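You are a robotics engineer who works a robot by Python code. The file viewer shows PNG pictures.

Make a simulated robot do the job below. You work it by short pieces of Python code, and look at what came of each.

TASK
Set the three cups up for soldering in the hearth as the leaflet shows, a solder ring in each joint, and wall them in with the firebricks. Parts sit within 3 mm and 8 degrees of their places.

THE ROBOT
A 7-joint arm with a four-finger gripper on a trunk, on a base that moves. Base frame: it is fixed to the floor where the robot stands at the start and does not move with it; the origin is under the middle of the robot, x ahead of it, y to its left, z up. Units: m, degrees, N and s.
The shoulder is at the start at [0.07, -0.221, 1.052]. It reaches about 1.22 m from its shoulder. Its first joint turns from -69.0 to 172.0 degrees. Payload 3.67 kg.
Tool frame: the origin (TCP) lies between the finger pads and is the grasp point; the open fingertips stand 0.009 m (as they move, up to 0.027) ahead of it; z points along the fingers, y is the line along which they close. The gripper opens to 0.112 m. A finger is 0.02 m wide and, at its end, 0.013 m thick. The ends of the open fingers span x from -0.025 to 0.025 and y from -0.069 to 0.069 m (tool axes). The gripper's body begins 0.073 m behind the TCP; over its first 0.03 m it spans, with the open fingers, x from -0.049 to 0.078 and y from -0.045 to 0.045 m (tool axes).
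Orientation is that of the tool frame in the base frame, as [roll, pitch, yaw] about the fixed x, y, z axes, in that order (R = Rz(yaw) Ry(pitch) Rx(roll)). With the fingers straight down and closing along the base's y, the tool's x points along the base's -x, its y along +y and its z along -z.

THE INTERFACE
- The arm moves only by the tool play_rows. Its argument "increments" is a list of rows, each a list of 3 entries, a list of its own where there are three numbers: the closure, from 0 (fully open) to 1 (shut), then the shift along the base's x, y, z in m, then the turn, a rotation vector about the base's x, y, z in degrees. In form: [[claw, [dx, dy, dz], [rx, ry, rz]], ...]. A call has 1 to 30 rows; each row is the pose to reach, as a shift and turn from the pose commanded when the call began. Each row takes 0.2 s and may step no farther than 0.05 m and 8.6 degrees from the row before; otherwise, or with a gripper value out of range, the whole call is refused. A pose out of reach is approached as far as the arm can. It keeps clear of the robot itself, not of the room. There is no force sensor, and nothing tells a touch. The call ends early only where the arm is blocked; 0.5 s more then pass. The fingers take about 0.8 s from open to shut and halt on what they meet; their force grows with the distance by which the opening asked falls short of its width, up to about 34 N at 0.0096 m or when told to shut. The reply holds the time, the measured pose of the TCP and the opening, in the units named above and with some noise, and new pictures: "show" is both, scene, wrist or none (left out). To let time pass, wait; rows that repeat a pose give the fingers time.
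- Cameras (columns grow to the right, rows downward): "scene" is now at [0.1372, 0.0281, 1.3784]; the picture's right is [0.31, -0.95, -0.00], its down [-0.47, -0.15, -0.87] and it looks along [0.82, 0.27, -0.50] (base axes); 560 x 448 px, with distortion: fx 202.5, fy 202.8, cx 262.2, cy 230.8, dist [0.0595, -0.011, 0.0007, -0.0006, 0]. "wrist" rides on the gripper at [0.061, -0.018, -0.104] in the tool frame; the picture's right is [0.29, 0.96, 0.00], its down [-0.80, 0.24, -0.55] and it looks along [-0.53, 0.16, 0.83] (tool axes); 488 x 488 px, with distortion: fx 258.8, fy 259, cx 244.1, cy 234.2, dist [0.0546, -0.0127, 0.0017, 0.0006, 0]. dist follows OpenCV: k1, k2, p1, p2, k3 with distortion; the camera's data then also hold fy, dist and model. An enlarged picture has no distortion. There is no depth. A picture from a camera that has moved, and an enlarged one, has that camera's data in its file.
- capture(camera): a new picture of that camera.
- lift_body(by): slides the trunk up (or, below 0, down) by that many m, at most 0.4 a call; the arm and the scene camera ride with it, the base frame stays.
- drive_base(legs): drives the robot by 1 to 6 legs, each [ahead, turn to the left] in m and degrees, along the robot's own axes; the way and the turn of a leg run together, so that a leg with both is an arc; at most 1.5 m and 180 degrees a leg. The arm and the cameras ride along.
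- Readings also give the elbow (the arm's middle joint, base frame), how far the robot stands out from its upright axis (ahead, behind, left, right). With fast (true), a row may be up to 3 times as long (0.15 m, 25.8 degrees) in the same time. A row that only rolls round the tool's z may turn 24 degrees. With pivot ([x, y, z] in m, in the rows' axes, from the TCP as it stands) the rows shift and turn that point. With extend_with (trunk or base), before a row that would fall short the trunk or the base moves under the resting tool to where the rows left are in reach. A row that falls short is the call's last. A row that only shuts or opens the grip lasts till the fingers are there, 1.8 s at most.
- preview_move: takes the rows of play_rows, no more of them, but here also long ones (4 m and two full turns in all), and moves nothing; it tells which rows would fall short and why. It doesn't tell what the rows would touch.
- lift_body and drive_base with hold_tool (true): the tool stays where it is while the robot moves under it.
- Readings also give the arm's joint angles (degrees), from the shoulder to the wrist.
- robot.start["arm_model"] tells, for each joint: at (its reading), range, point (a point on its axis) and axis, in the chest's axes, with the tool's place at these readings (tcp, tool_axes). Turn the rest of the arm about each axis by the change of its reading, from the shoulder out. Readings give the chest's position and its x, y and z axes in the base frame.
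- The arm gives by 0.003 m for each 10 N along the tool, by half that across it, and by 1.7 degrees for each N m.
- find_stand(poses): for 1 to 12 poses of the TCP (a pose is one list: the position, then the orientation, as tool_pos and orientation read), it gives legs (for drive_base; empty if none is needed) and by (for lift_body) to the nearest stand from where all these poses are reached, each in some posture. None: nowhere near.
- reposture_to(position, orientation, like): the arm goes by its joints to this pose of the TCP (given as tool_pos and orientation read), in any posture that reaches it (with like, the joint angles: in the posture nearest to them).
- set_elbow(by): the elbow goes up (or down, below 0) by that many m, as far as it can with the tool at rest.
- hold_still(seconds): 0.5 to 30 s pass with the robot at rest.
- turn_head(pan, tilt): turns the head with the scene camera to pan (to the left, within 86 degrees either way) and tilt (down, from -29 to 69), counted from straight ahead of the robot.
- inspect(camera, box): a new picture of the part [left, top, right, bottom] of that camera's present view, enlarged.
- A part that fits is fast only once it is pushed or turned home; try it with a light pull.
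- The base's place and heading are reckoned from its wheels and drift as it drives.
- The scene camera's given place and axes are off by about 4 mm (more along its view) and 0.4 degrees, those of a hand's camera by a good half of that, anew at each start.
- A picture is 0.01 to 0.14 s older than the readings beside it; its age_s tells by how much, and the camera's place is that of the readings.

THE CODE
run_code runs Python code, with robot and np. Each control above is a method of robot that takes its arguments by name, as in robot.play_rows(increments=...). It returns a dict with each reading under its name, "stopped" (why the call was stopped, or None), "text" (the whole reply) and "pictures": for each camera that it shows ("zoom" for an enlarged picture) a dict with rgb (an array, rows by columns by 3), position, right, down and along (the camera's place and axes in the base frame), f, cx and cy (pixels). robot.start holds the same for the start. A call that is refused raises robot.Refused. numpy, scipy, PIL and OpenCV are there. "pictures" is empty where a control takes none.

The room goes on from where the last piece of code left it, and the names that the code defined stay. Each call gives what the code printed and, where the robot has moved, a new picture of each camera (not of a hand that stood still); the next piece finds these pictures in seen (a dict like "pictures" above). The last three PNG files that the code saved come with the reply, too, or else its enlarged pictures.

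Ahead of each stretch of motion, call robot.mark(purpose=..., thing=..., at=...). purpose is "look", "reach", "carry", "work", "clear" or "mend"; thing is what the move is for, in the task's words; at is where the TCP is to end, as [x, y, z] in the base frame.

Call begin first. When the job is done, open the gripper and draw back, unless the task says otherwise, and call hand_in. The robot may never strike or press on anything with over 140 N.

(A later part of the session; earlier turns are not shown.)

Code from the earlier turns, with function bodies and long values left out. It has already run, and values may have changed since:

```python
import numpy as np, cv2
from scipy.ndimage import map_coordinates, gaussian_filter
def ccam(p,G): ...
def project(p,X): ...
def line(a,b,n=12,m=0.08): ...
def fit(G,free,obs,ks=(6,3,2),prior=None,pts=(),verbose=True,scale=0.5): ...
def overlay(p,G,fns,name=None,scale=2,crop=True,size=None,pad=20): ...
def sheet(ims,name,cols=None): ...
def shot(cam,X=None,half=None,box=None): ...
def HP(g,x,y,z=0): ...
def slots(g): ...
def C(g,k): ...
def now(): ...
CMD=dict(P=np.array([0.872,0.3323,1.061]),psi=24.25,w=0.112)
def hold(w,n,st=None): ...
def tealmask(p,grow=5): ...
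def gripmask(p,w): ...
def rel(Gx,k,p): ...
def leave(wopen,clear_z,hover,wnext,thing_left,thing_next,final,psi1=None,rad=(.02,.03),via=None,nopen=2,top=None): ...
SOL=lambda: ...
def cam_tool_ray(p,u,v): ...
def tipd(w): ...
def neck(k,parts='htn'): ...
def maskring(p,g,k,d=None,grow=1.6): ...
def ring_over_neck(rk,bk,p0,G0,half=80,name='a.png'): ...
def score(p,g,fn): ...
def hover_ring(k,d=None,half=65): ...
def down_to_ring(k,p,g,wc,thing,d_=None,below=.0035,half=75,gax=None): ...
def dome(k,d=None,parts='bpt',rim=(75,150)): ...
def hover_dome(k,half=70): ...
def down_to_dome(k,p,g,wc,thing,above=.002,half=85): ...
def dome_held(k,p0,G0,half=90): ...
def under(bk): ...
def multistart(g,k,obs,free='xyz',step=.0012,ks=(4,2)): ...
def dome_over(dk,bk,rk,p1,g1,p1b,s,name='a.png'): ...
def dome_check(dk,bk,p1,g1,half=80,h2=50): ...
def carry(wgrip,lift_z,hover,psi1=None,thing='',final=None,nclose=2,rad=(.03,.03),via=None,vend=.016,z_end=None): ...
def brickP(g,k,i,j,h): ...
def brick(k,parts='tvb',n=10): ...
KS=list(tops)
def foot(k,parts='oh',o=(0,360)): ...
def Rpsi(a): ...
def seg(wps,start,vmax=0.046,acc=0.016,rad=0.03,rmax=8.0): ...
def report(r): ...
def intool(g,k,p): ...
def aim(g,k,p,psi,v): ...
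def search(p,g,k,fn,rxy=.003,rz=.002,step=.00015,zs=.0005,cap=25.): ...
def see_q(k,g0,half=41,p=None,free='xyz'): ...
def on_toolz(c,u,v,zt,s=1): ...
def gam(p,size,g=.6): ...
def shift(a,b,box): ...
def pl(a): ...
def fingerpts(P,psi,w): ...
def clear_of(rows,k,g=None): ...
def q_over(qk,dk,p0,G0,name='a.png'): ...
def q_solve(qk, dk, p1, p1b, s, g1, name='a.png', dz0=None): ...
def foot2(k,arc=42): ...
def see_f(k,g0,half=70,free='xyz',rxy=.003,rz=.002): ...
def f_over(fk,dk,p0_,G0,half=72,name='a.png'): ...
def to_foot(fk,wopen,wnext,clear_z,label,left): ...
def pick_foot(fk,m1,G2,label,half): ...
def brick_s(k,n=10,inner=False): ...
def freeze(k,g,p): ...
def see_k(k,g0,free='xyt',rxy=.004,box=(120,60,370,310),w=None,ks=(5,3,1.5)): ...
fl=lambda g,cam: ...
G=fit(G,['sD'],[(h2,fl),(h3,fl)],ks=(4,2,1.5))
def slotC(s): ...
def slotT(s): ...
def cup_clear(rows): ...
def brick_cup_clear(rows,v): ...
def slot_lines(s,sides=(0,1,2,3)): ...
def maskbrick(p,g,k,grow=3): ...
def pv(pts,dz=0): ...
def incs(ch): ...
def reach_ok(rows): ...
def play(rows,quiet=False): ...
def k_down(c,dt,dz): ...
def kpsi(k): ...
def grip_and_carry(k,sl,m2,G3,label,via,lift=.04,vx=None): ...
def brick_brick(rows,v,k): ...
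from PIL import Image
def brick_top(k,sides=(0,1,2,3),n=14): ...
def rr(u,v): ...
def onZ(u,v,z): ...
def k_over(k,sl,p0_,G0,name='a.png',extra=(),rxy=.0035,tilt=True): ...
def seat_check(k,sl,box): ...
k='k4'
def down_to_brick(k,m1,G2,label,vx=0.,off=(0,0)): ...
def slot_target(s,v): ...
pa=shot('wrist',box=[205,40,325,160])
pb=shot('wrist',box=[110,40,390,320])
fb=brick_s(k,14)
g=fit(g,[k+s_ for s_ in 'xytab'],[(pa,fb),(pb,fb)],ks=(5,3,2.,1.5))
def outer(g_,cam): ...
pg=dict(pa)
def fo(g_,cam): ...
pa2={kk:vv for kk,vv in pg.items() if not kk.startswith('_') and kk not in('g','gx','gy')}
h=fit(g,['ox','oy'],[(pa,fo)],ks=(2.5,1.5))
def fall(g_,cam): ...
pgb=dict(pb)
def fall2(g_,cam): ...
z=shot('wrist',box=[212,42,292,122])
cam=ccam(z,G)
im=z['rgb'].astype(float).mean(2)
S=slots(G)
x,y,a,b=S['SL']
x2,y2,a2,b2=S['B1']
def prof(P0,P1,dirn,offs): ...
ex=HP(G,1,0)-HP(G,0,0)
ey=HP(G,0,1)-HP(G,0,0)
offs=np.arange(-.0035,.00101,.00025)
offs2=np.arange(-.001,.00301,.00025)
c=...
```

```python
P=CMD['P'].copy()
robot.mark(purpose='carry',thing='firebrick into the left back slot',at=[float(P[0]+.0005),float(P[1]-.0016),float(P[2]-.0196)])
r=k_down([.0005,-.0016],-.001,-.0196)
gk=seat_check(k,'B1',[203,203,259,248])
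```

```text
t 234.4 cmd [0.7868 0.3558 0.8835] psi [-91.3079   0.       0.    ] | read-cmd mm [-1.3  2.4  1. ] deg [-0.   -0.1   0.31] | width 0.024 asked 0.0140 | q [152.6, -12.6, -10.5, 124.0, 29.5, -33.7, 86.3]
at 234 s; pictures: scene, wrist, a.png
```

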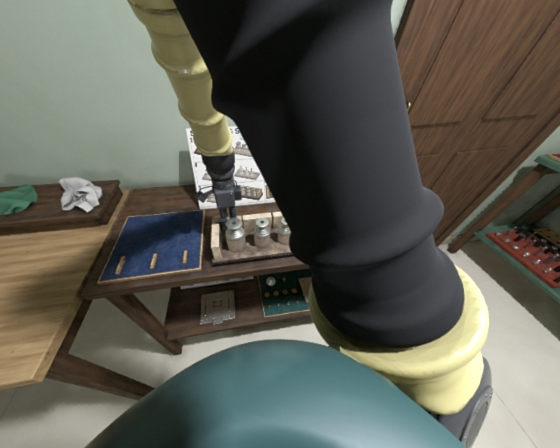

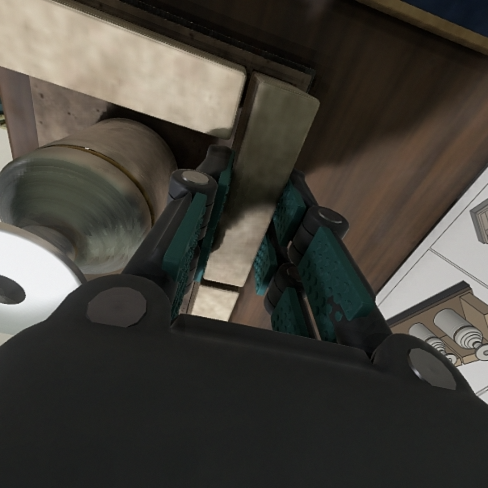

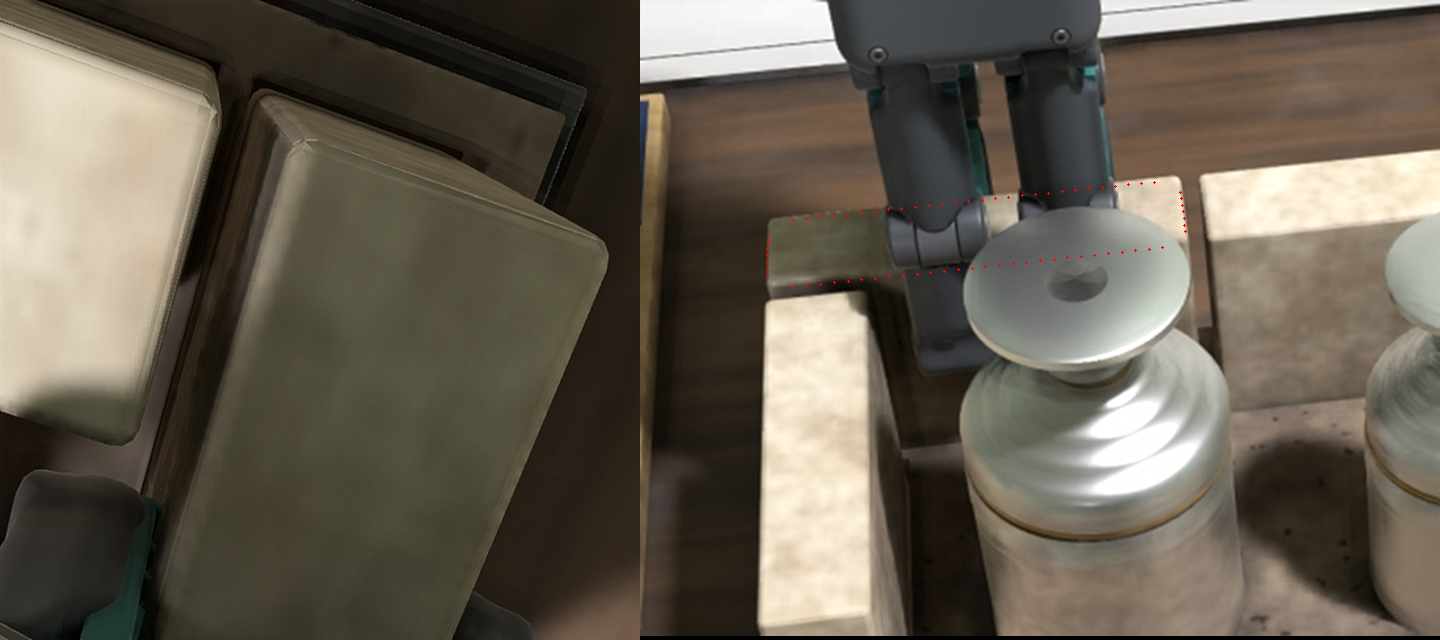

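```python
G.update({kk:gk[kk] for kk in gk if kk.startswith('k4')})
P,ps=CMD['P'].copy(),pl(CMD['psi'])
k='k5';pk=kpsi(k);print(pk)
hov=np.array([G[k+'x']+.0005,G[k+'y']-.001,.926])
robot.mark(purpose='reach',thing='last firebrick (for the right side slot)',at=[float(x) for x in hov])
rows=hold(.029,2)+seg([(P+[0,0,.008],ps,.029,.012),(P+[0,0,.03],ps,.029,.02),(np.r_[P[:2]+[.008,-.004],.944],ps,.031),(np.r_[hov[:2],.955],pk,.040),(hov+[0,0,.006],pk,.040,.02),(hov,pk,.040,.008)],(P,ps,.029),rad=[.002,.004,.02,.018,.002])
cl=[clear_of(rows[5:],o) for o in KS]
print(len(rows),cup_clear(rows),cl,clear_of(rows,'k3'));assert cup_clear(rows)>5 and min(cl)>5
r=play(rows)
m1,G2=see_k(k,G)
sA=shot('scene',box=[203,203,259,248])
sheet([overlay(m1,G2,[brick_s(k)],size=700,crop=False),overlay(sA,G,[brick_top('k1'),brick_top('k4'),brick_top('k3')],size=800,crop=False)],'a.png')
```

```text
(np.float64(-3.009231019207663), 0, 0)
20 12.8 [np.float64(39.0), np.float64(40.7), np.float64(64.6), np.float64(39.0), np.float64(17.4)] 11.0
t 239.0 cmd [ 0.8406 -0.1943  0.926 ] psi [-3.0092  0.      0.    ] | read-cmd mm [ 0.9 -0.   0.7] deg [ 0.19 -0.11  0.01] | width 0.0395 asked 0.0400 | q [159.0, 23.8, -54.2, 106.4, 6.4, -42.7, -35.0]
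k5x=840.69(0.10) k5y=-192.19(0.07) k5t=-49.06(2.61)
  median px, n: [(0.42, 61)]
base in tool [  0.9803   1.0433 117.7277] yaw to tool deg -0.20 score 26.744208636475555
at 239 s; pictures: scene, wrist, a.png
```

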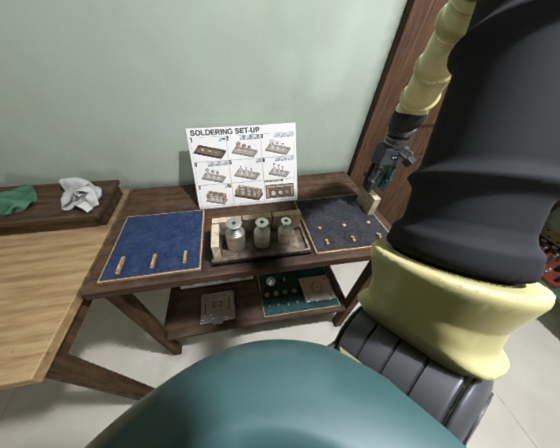

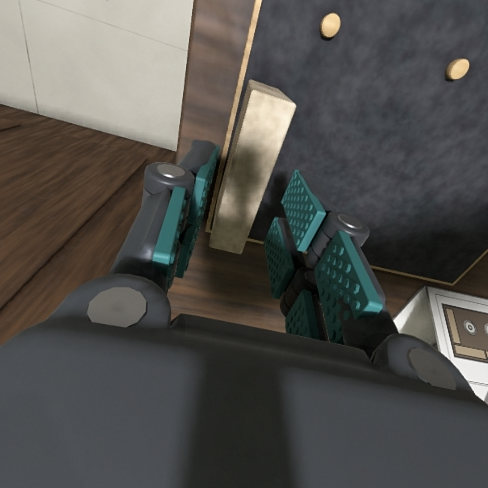

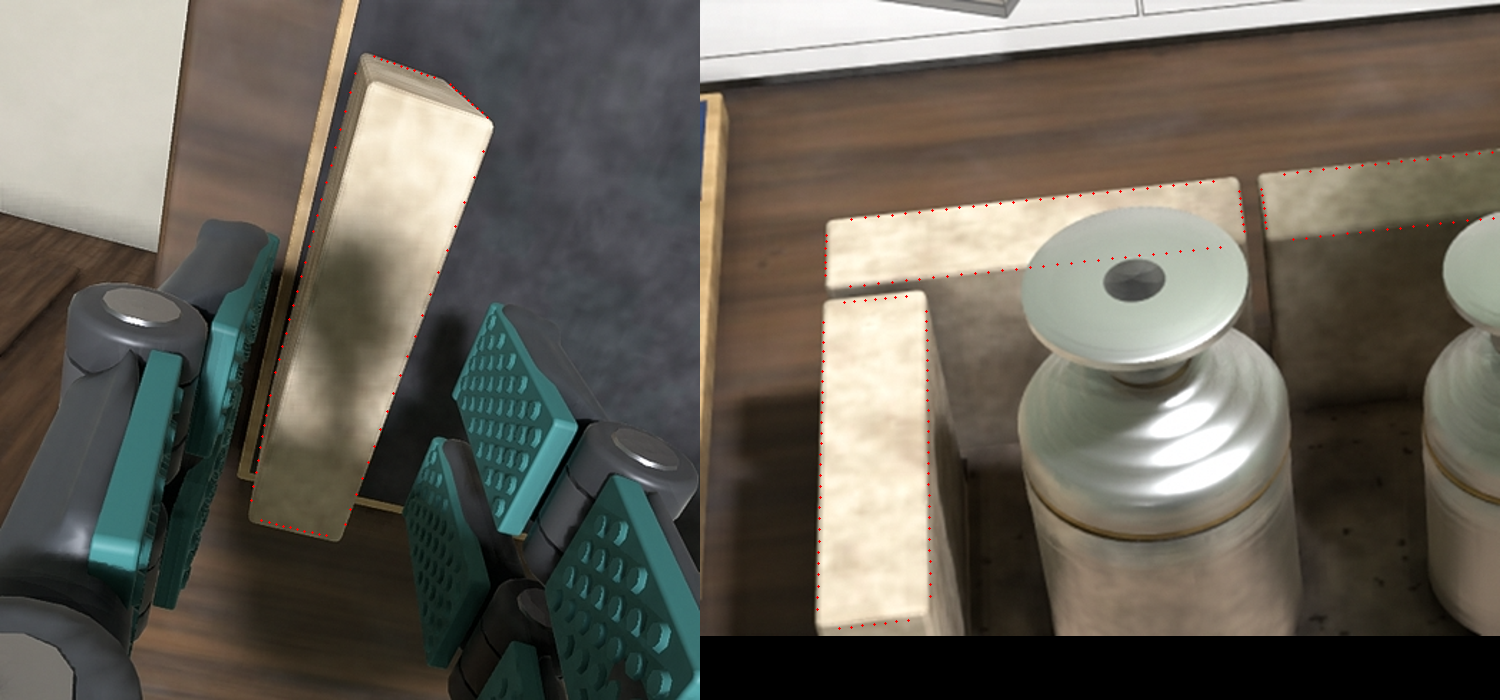

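```python
m2,G3=down_to_brick(k,m1,G2,'last firebrick',off=(.0002,0))
fb=brick_s(k)
g=fit(dict(G3),[k+s for s in 'xyzt'],[(m2,fb)],ks=(6,4,2,1.5));print(intool(g,k,m2)*1e3,score(m2,g,fb),score(m2,G3,fb))
if score(m2,g,fb)>score(m2,G3,fb) and abs(intool(g,k,m2)[2]-.079)<.002: G3=g
sheet([overlay(m2,G3,[brick_s(k)],size=700,crop=False)],'a.png');print(slotC('SR'))
```

```text
[ 0.8397 -0.1932  0.8873]
t 240.1 cmd [ 0.8399 -0.1932  0.8881] psi [-2.711  0.     0.   ] | read-cmd mm [0.3 0.4 1. ] deg [ 0.3  -0.11  0.21] | width 0.0395 asked 0.0400 | q [157.3, 26.1, -53.0, 107.4, 6.2, -39.0, -35.3]
k5x=839.74(0.09) k5y=-192.90(0.09) k5t=-49.25(2.98)
  median px, n: [(0.44, 44)]
base in tool [-0.115  -0.1313 78.8272] yaw to tool deg 0.11 score 23.273792808217294
[-0.115  -0.1313 -0.1728]
k5x=839.70(0.10) k5y=-192.99(0.12) k5z=810.07(0.58) k5t=-48.61(2.54)
  median px, n: [(0.34, 44)]
[-0.0767 -0.221  78.0618] 27.175114050437557 23.273792808217294
[0.7134 0.1189 0.8049]
at 240 s; pictures: scene, wrist, a.png
```

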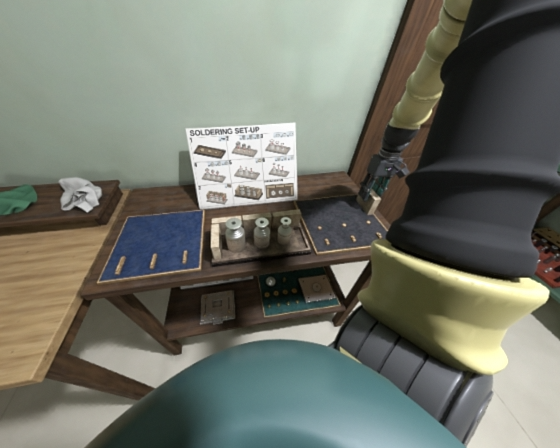

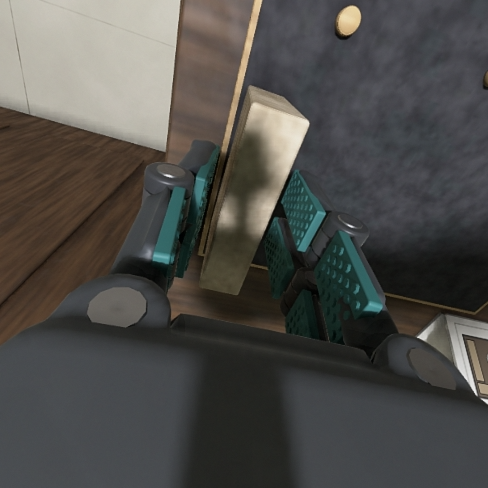

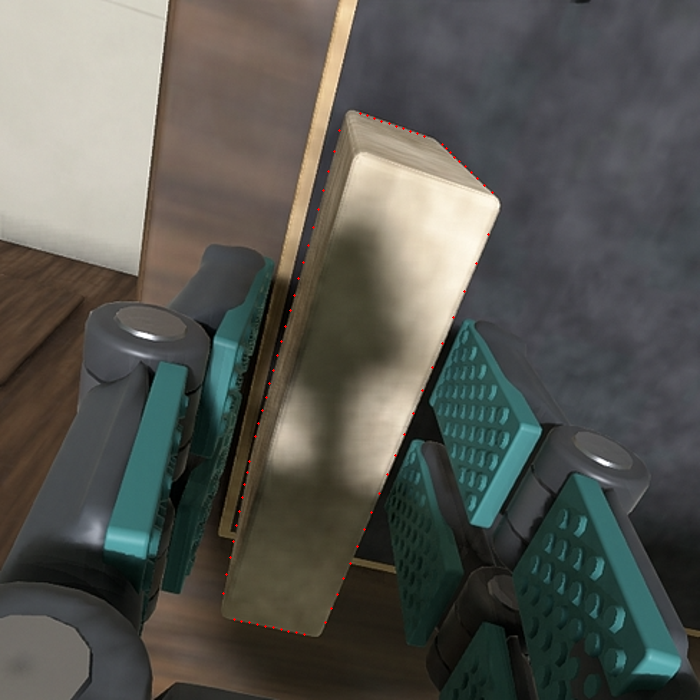

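```python
r=grip_and_carry(k,'SR',m2,G3,'last firebrick to the right side slot',via=lambda hv:[np.array([hv[0]+.004,hv[1]-.075,.945]),np.array([hv[0]-.003,hv[1]-.025,.945]),np.array([hv[0]-.002,hv[1]-.002,.938])],lift=.04)
p1,g1,d,dt=k_over(k,'SR',m2,G3,tilt=False,rxy=.003)
```

```text
16 finger-cup 14.0 brick-cup 27.7 brick-brick [81.3, 5.5, 262.3, 186.4] finger-brick [np.float64(74.4), np.float64(28.7), np.float64(244.9), np.float64(172.6)]
t 244.2 cmd [0.7147 0.1181 0.9031] psi [-1.2506  0.      0.    ] | read-cmd mm [-0.1  1.3  1.4] deg [0.   0.1  0.15] | width 0.024 asked 0.0140 | q [162.0, 1.2, -31.7, 137.8, 18.4, -27.3, -21.7]
k5x=714.31(0.03) k5y=120.43(0.15) k5t=-31.68(4.36)
  median px, n: [(0.65, 38), (0.47, 41)]
ox=1.23(0.05) oy=1.35(0.11) ot=-0.11(3.63)
  median px, n: [(0.04, 21)]
o [1.2348 1.355  0.    ] slot floor - brick base (mm) [  0.3206  -0.131  -20.4387] turn deg 0.56 base in tool [ 0.3877 -0.591  78.1057]
 offset in tool axes: along -0.32 across -0.12 ; across at the near end -0.61
at 244 s; pictures: scene, wrist, a.png
```

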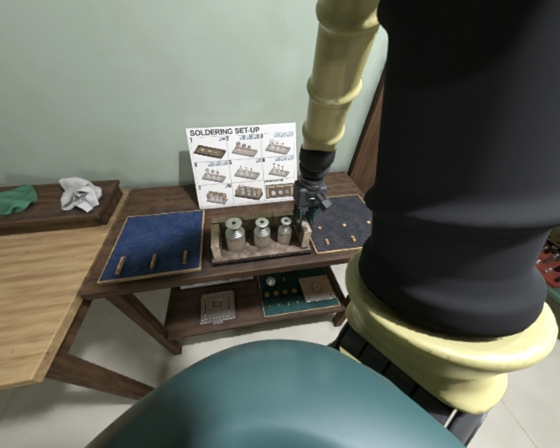

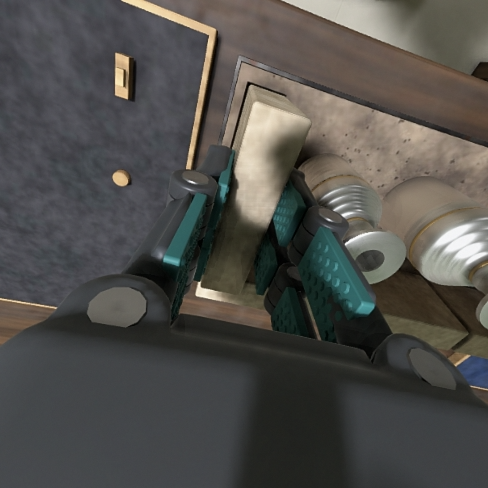

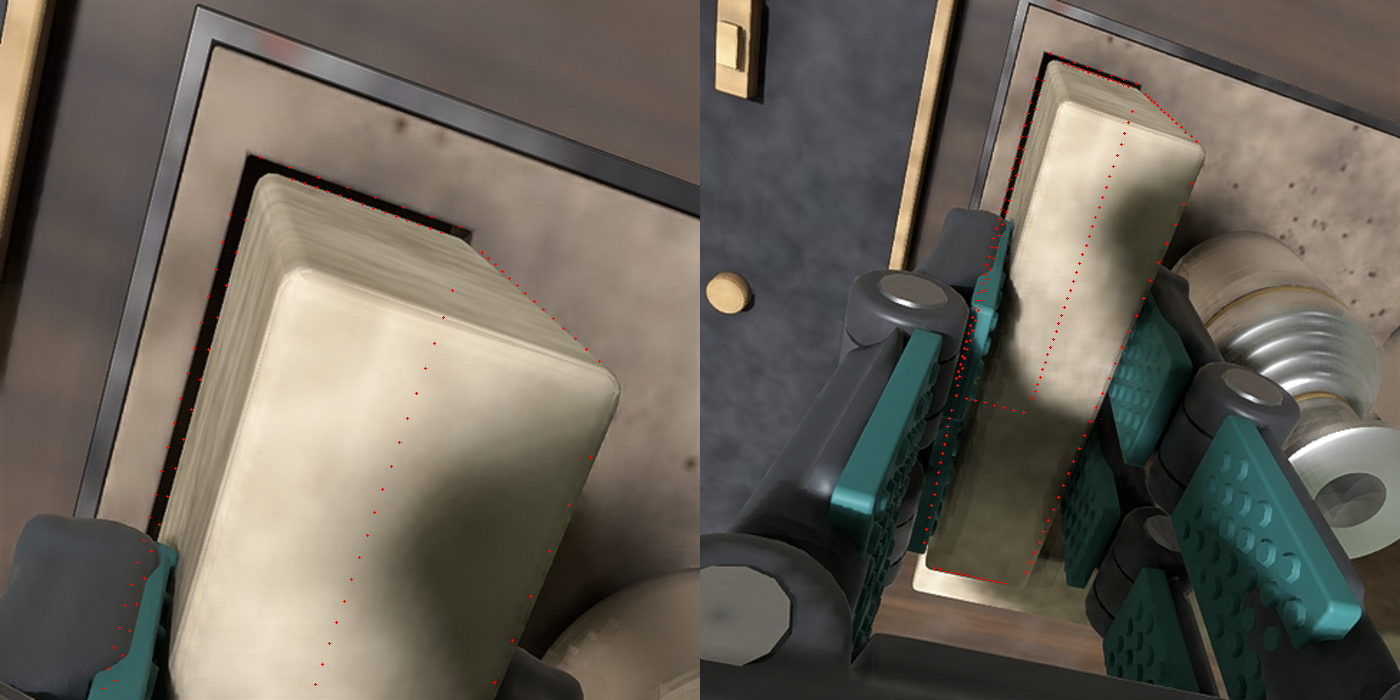

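```python
pa=shot('wrist',box=[205,55,325,175]);pb=shot('wrist',box=[110,60,390,340]);gripmask(pb,.024);tealmask(pa,3)
fb=brick_s(k,14);g=dict(g1);g[k+'t']=slotT('SR')
g=fit(g,[k+s_ for s_ in 'xytab'],[(pa,fb),(pb,fb)],ks=(5,3,2,1.5))
d=slotC('SR')+C(g1,'o')-C(g,k);dt=slotT('SR')+g1['ot']-g[k+'t']
print(d*1e3,np.degrees(dt),intool(g,k,pb)*1e3,np.array(pb['position'])-p1['position'])
sheet([overlay(pa,g,[fb],size=700,crop=False),overlay(pb,g,[fb],size=700,crop=False)],'a.png')
```

```text
k5x=714.23(0.04) k5y=120.67(0.11) k5t=-24.66(3.42) k5a=6.50(1.21) k5b=4.69(1.02)
  median px, n: [(0.13, 38), (0.31, 41)]
[  0.3944  -0.3714 -20.4387] 0.15582566789356692 [ 0.4668 -0.3522 78.1057] [0. 0. 0.]
at 244 s; pictures: a.png
```

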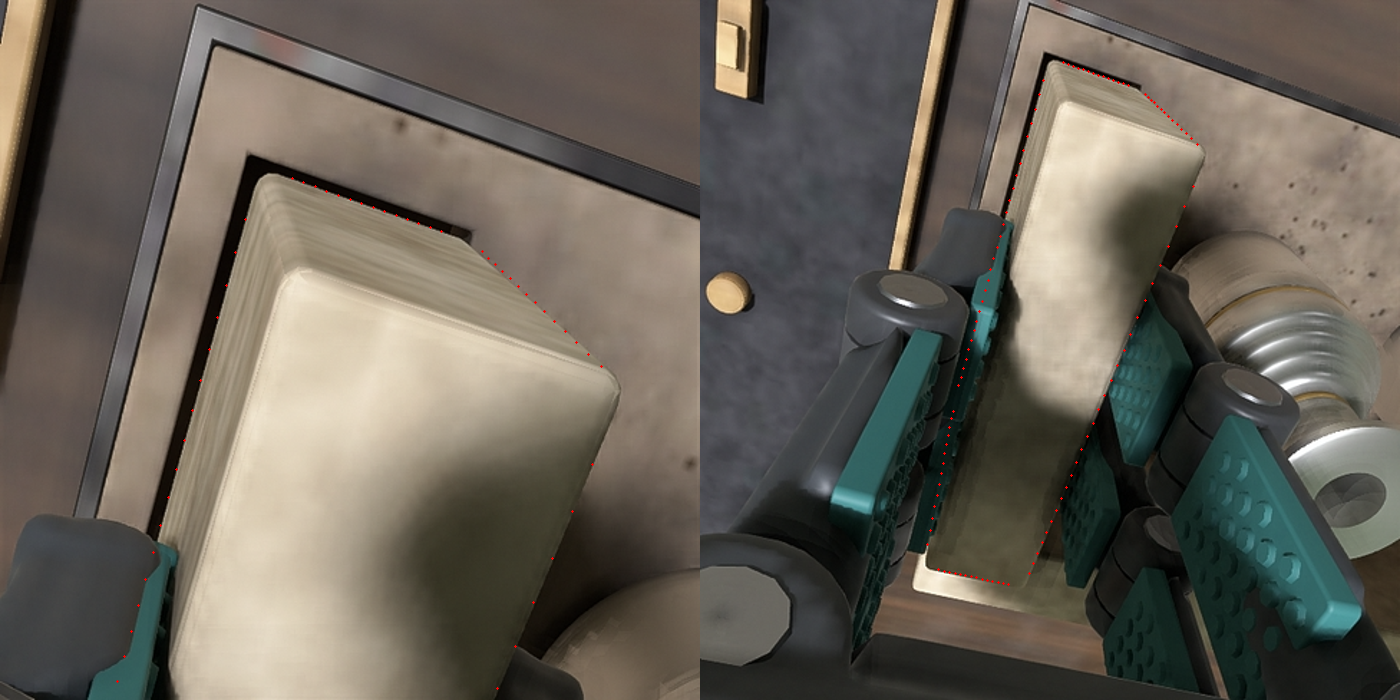

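```python
P=CMD['P'].copy()
robot.mark(purpose='carry',thing='last firebrick into the right side slot',at=[float(P[0]+.0006),float(P[1]-.0002),float(P[2]-.0198)])
r=k_down([.0006,-.0002],.0015,-.0198)
gk=seat_check(k,'SR',[272,208,328,253])
```

```text
t 245.9 cmd [0.7153 0.1179 0.8833] psi [-1.1647  0.      0.    ] | read-cmd mm [-0.1  0.3  2. ] deg [ 0.   -0.    0.06] | width 0.024 asked 0.0140 | q [160.2, 3.0, -31.0, 138.1, 18.6, -24.4, -21.9]
at 246 s; pictures: scene, wrist, a.png
```

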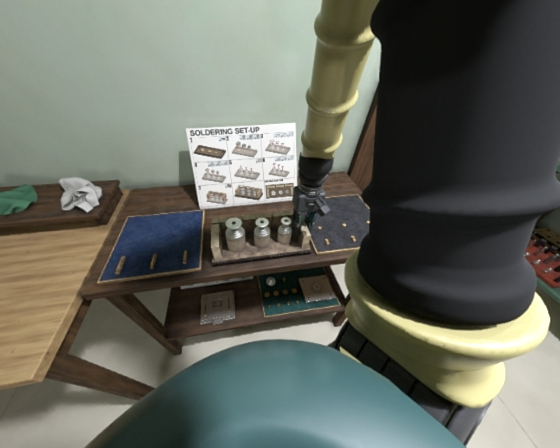

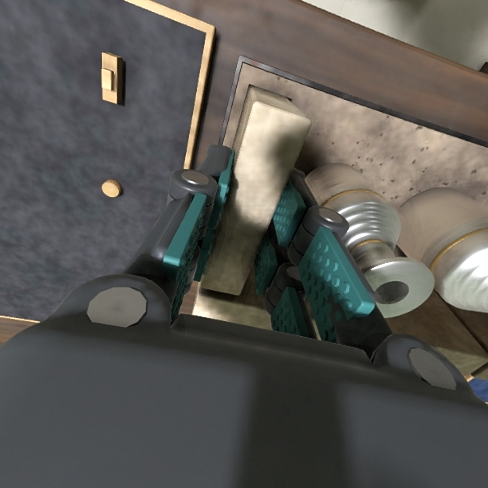

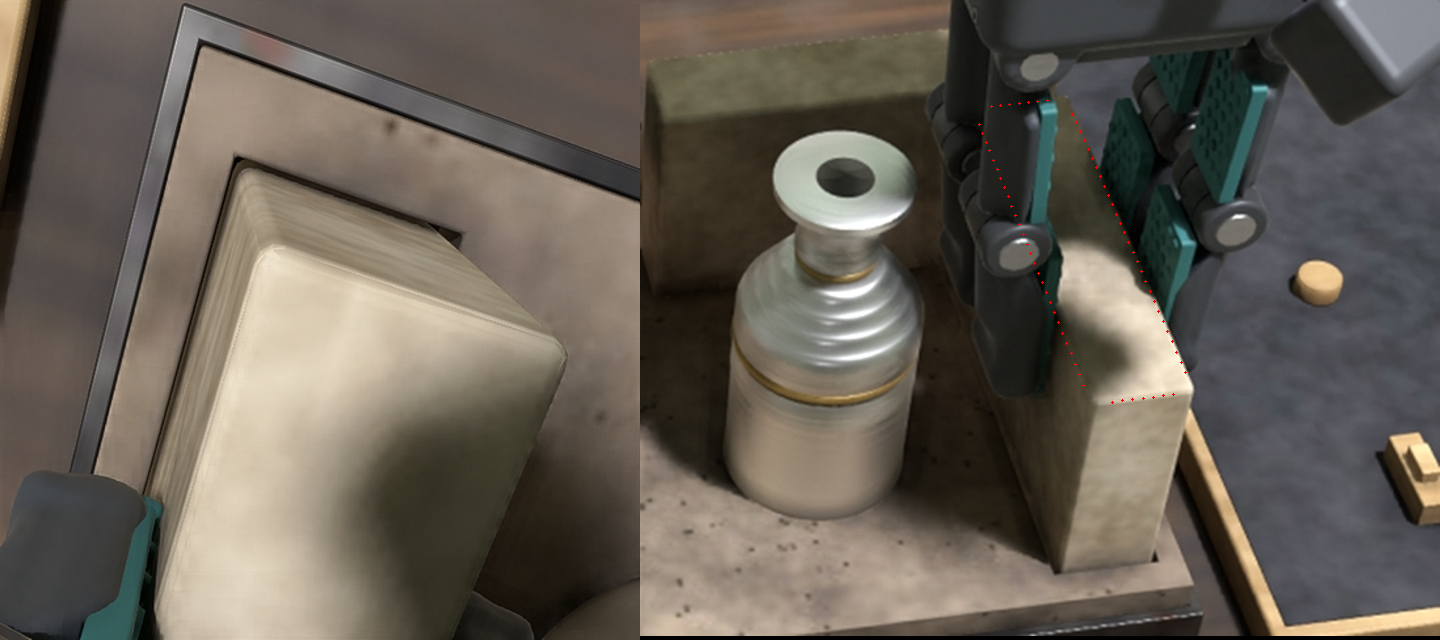

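```python
G.update({kk:gk[kk] for kk in gk if kk.startswith('k5')})
P,ps=CMD['P'].copy(),pl(CMD['psi'])
end=np.array([.715,.01,1.02])
robot.mark(purpose='clear',thing='last firebrick; hand clear of the hearth',at=[float(x) for x in end])
rows=hold(.029,2)+seg([(P+[0,0,.008],ps,.029,.012),(P+[0,0,.03],ps,.029,.02),(np.r_[P[:2]+[0,-.004],.955],ps,.032),(end,ps,.112)],(P,ps,.029),rad=[.002,.004,.02])
rows+=[(.112,end,ps)]
cl=[clear_of(rows[5:],o) for o in KS]
print(len(rows),cup_clear(rows),cl);assert cup_clear(rows)>5 and min(cl)>5
r=play(rows)
s1=shot('scene',box=[200,195,320,275]);s2=shot('scene',box=[180,118,302,216])
Image.fromarray(s1['rgb']).resize((1400,1120),Image.BICUBIC).save('a.png')
Image.fromarray(s2['rgb']).resize((1400,1120),Image.BICUBIC).save('b.png')
```

```text
11 9.3 [np.float64(106.7), np.float64(64.3), np.float64(271.1), np.float64(199.8), np.float64(58.0)]
t 248.6 cmd [0.715 0.01  1.02 ] psi [-1.1647  0.      0.    ] | read-cmd mm [-0.6  0.1  1.5] deg [ 0.2   0.1  -0.14] | width 0.1114 asked 0.1120 | q [163.6, -6.9, -52.6, 130.6, 23.8, -47.3, -42.2]
at 249 s; pictures: scene, wrist, a.png, b.png
```

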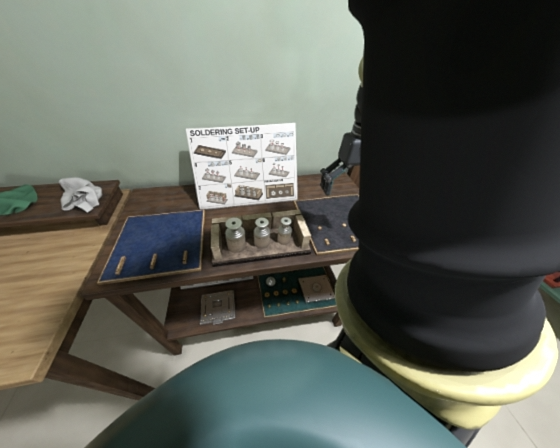

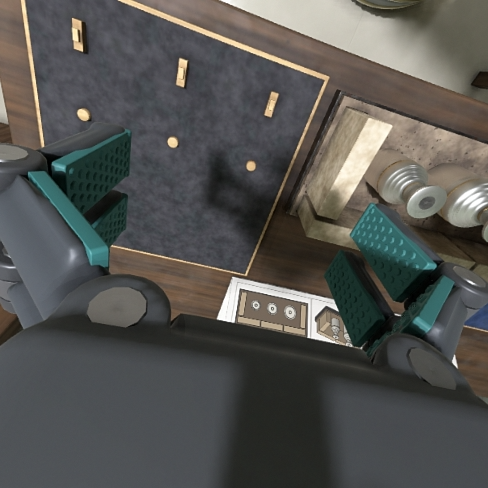

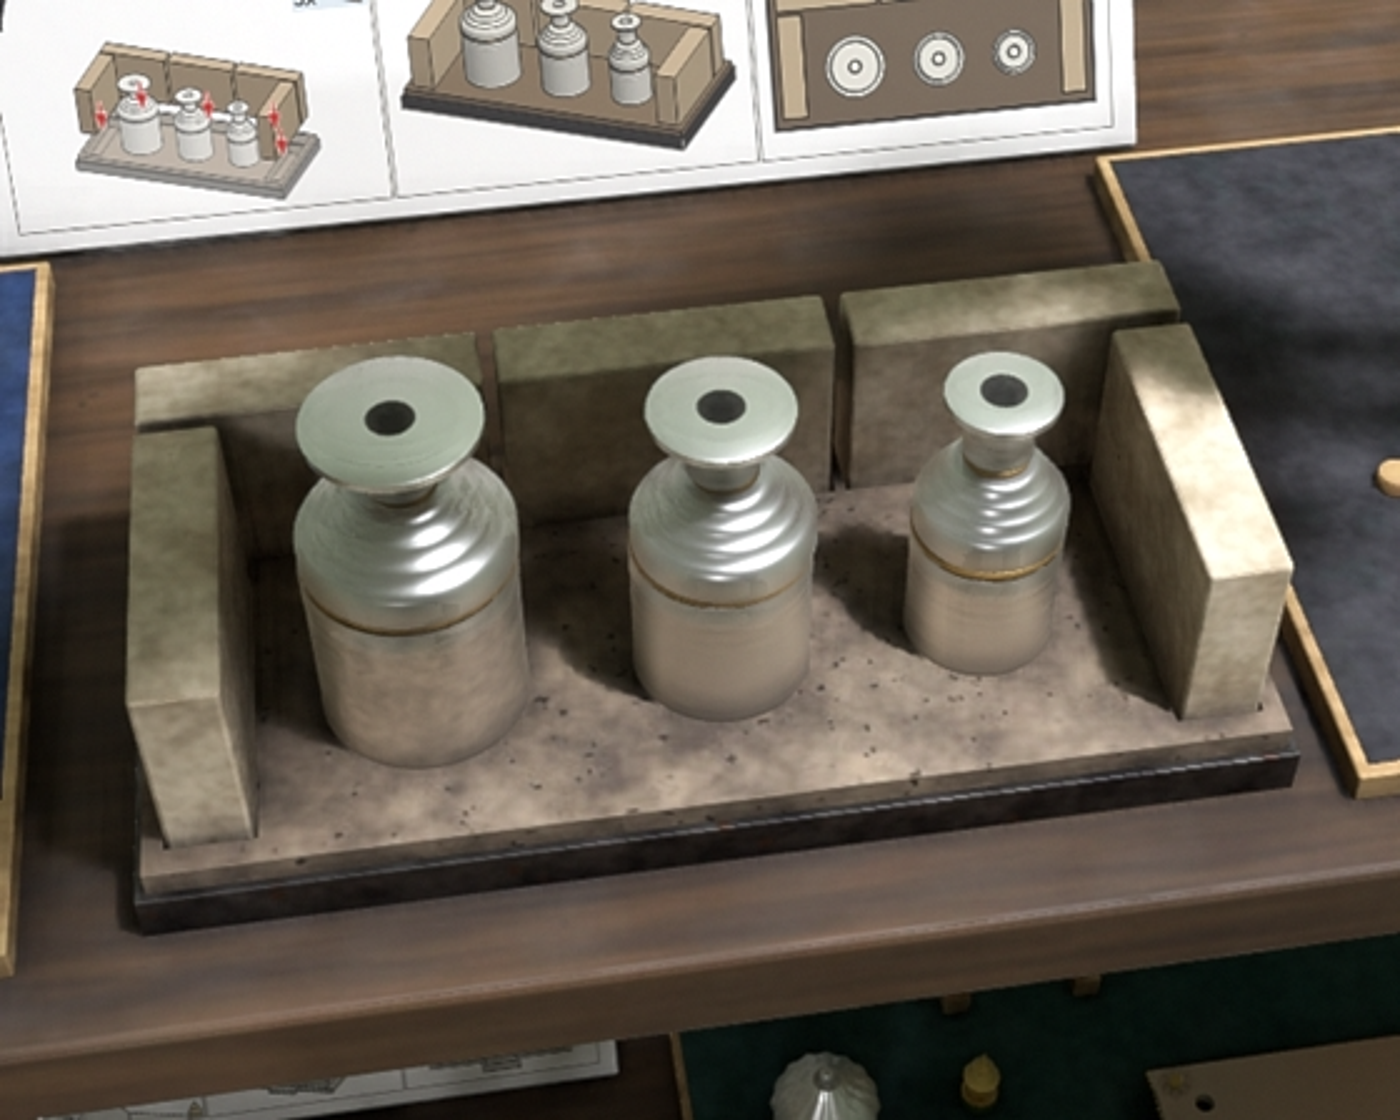

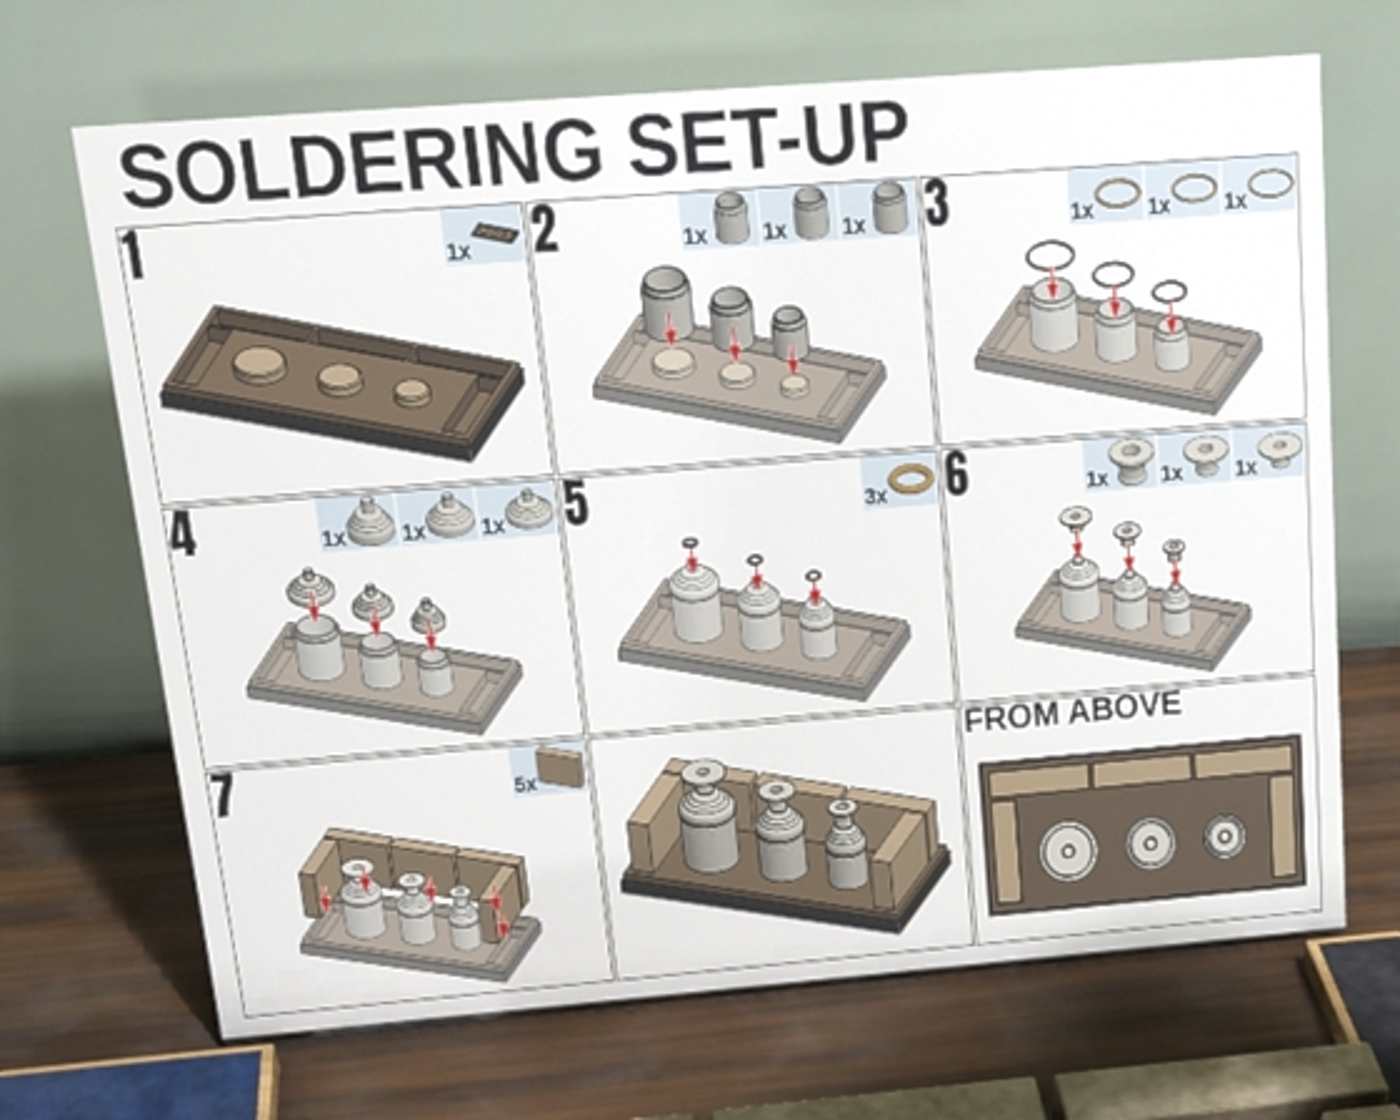

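```python
sL=shot('scene',box=[203,208,263,256]);sR=shot('scene',box=[255,205,317,255])
for kk,p in(('k3',sL),('k4',sL),('k1',shot('scene',box=[232,203,288,248])),('k2',sR),('k5',sR)):
    g=dict(G);g[kk+'a']=0;g[kk+'b']=0
    g=fit(g,[kk+'y',kk+'z',kk+'t'],[(p,brick_top(kk))],ks=(4,2.5,1.5),verbose=0)
    print(kk,'dy,dz mm',np.round((C(g,kk)-C(G,kk))[1:]*1e3,1),'turn',round(np.degrees(g[kk+'t']-G[kk+'t']),2))
ims=[]
for b in([218,214,252,254],[246,213,280,253],[269,210,303,250]):
    z=shot('scene',box=b);im=Image.fromarray(z['rgb']);w,h=im.size;ims.append(im.crop((int(w*.2),0,int(w*.8),h)).resize((600,800),Image.BICUBIC))
sheet(ims,'a.png')
sheet([overlay(sL,G,[brick_top(x) for x in('k3','k4')],size=800,crop=False),overlay(sR,G,[brick_top(x) for x in('k2','k5')],size=800,crop=False)],'b.png')
```

```text
k3 dy,dz mm [0.2 1.4] turn -0.2
k4 dy,dz mm [-0.3  0.8] turn 0.55
k1 dy,dz mm [0.9 1.3] turn -0.17
k2 dy,dz mm [0.1 1. ] turn 0.22
k5 dy,dz mm [-0.7  0.5] turn 0.01
at 249 s; pictures: a.png, b.png
```

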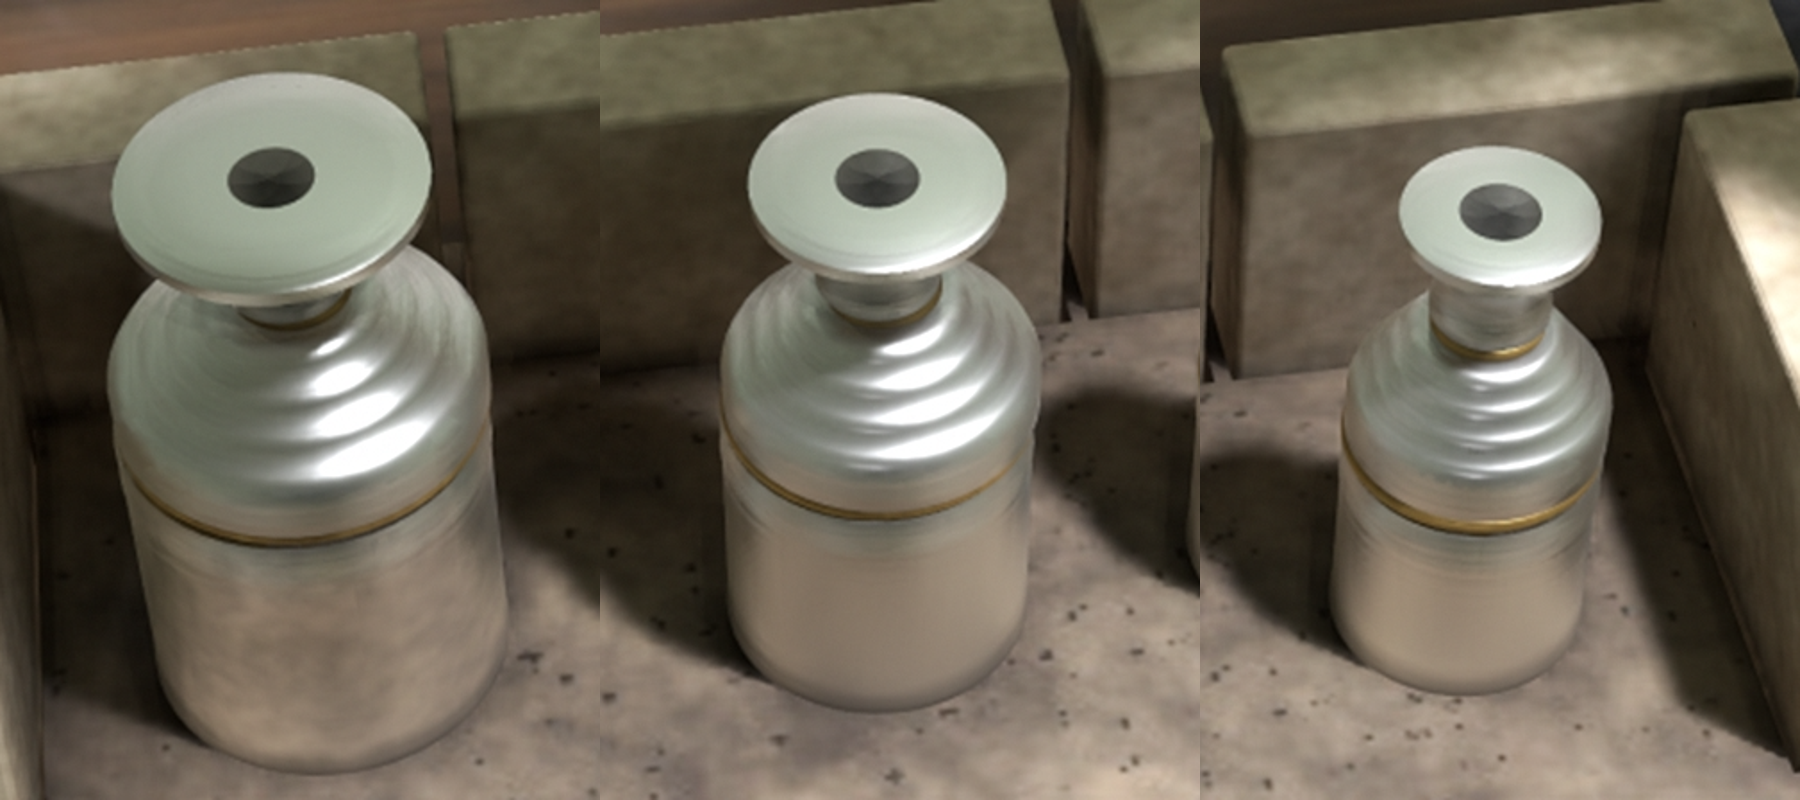

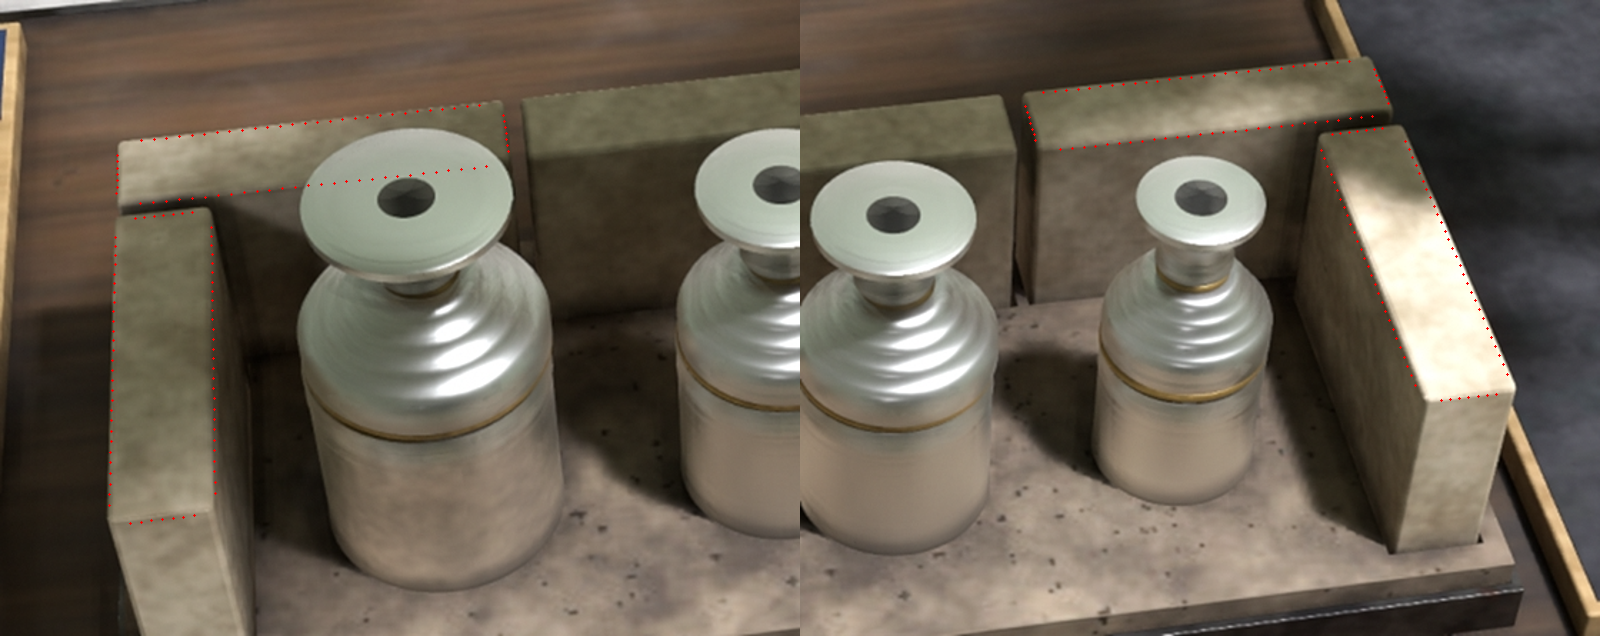

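Request:
hand_in()

```text
Handed in.
```

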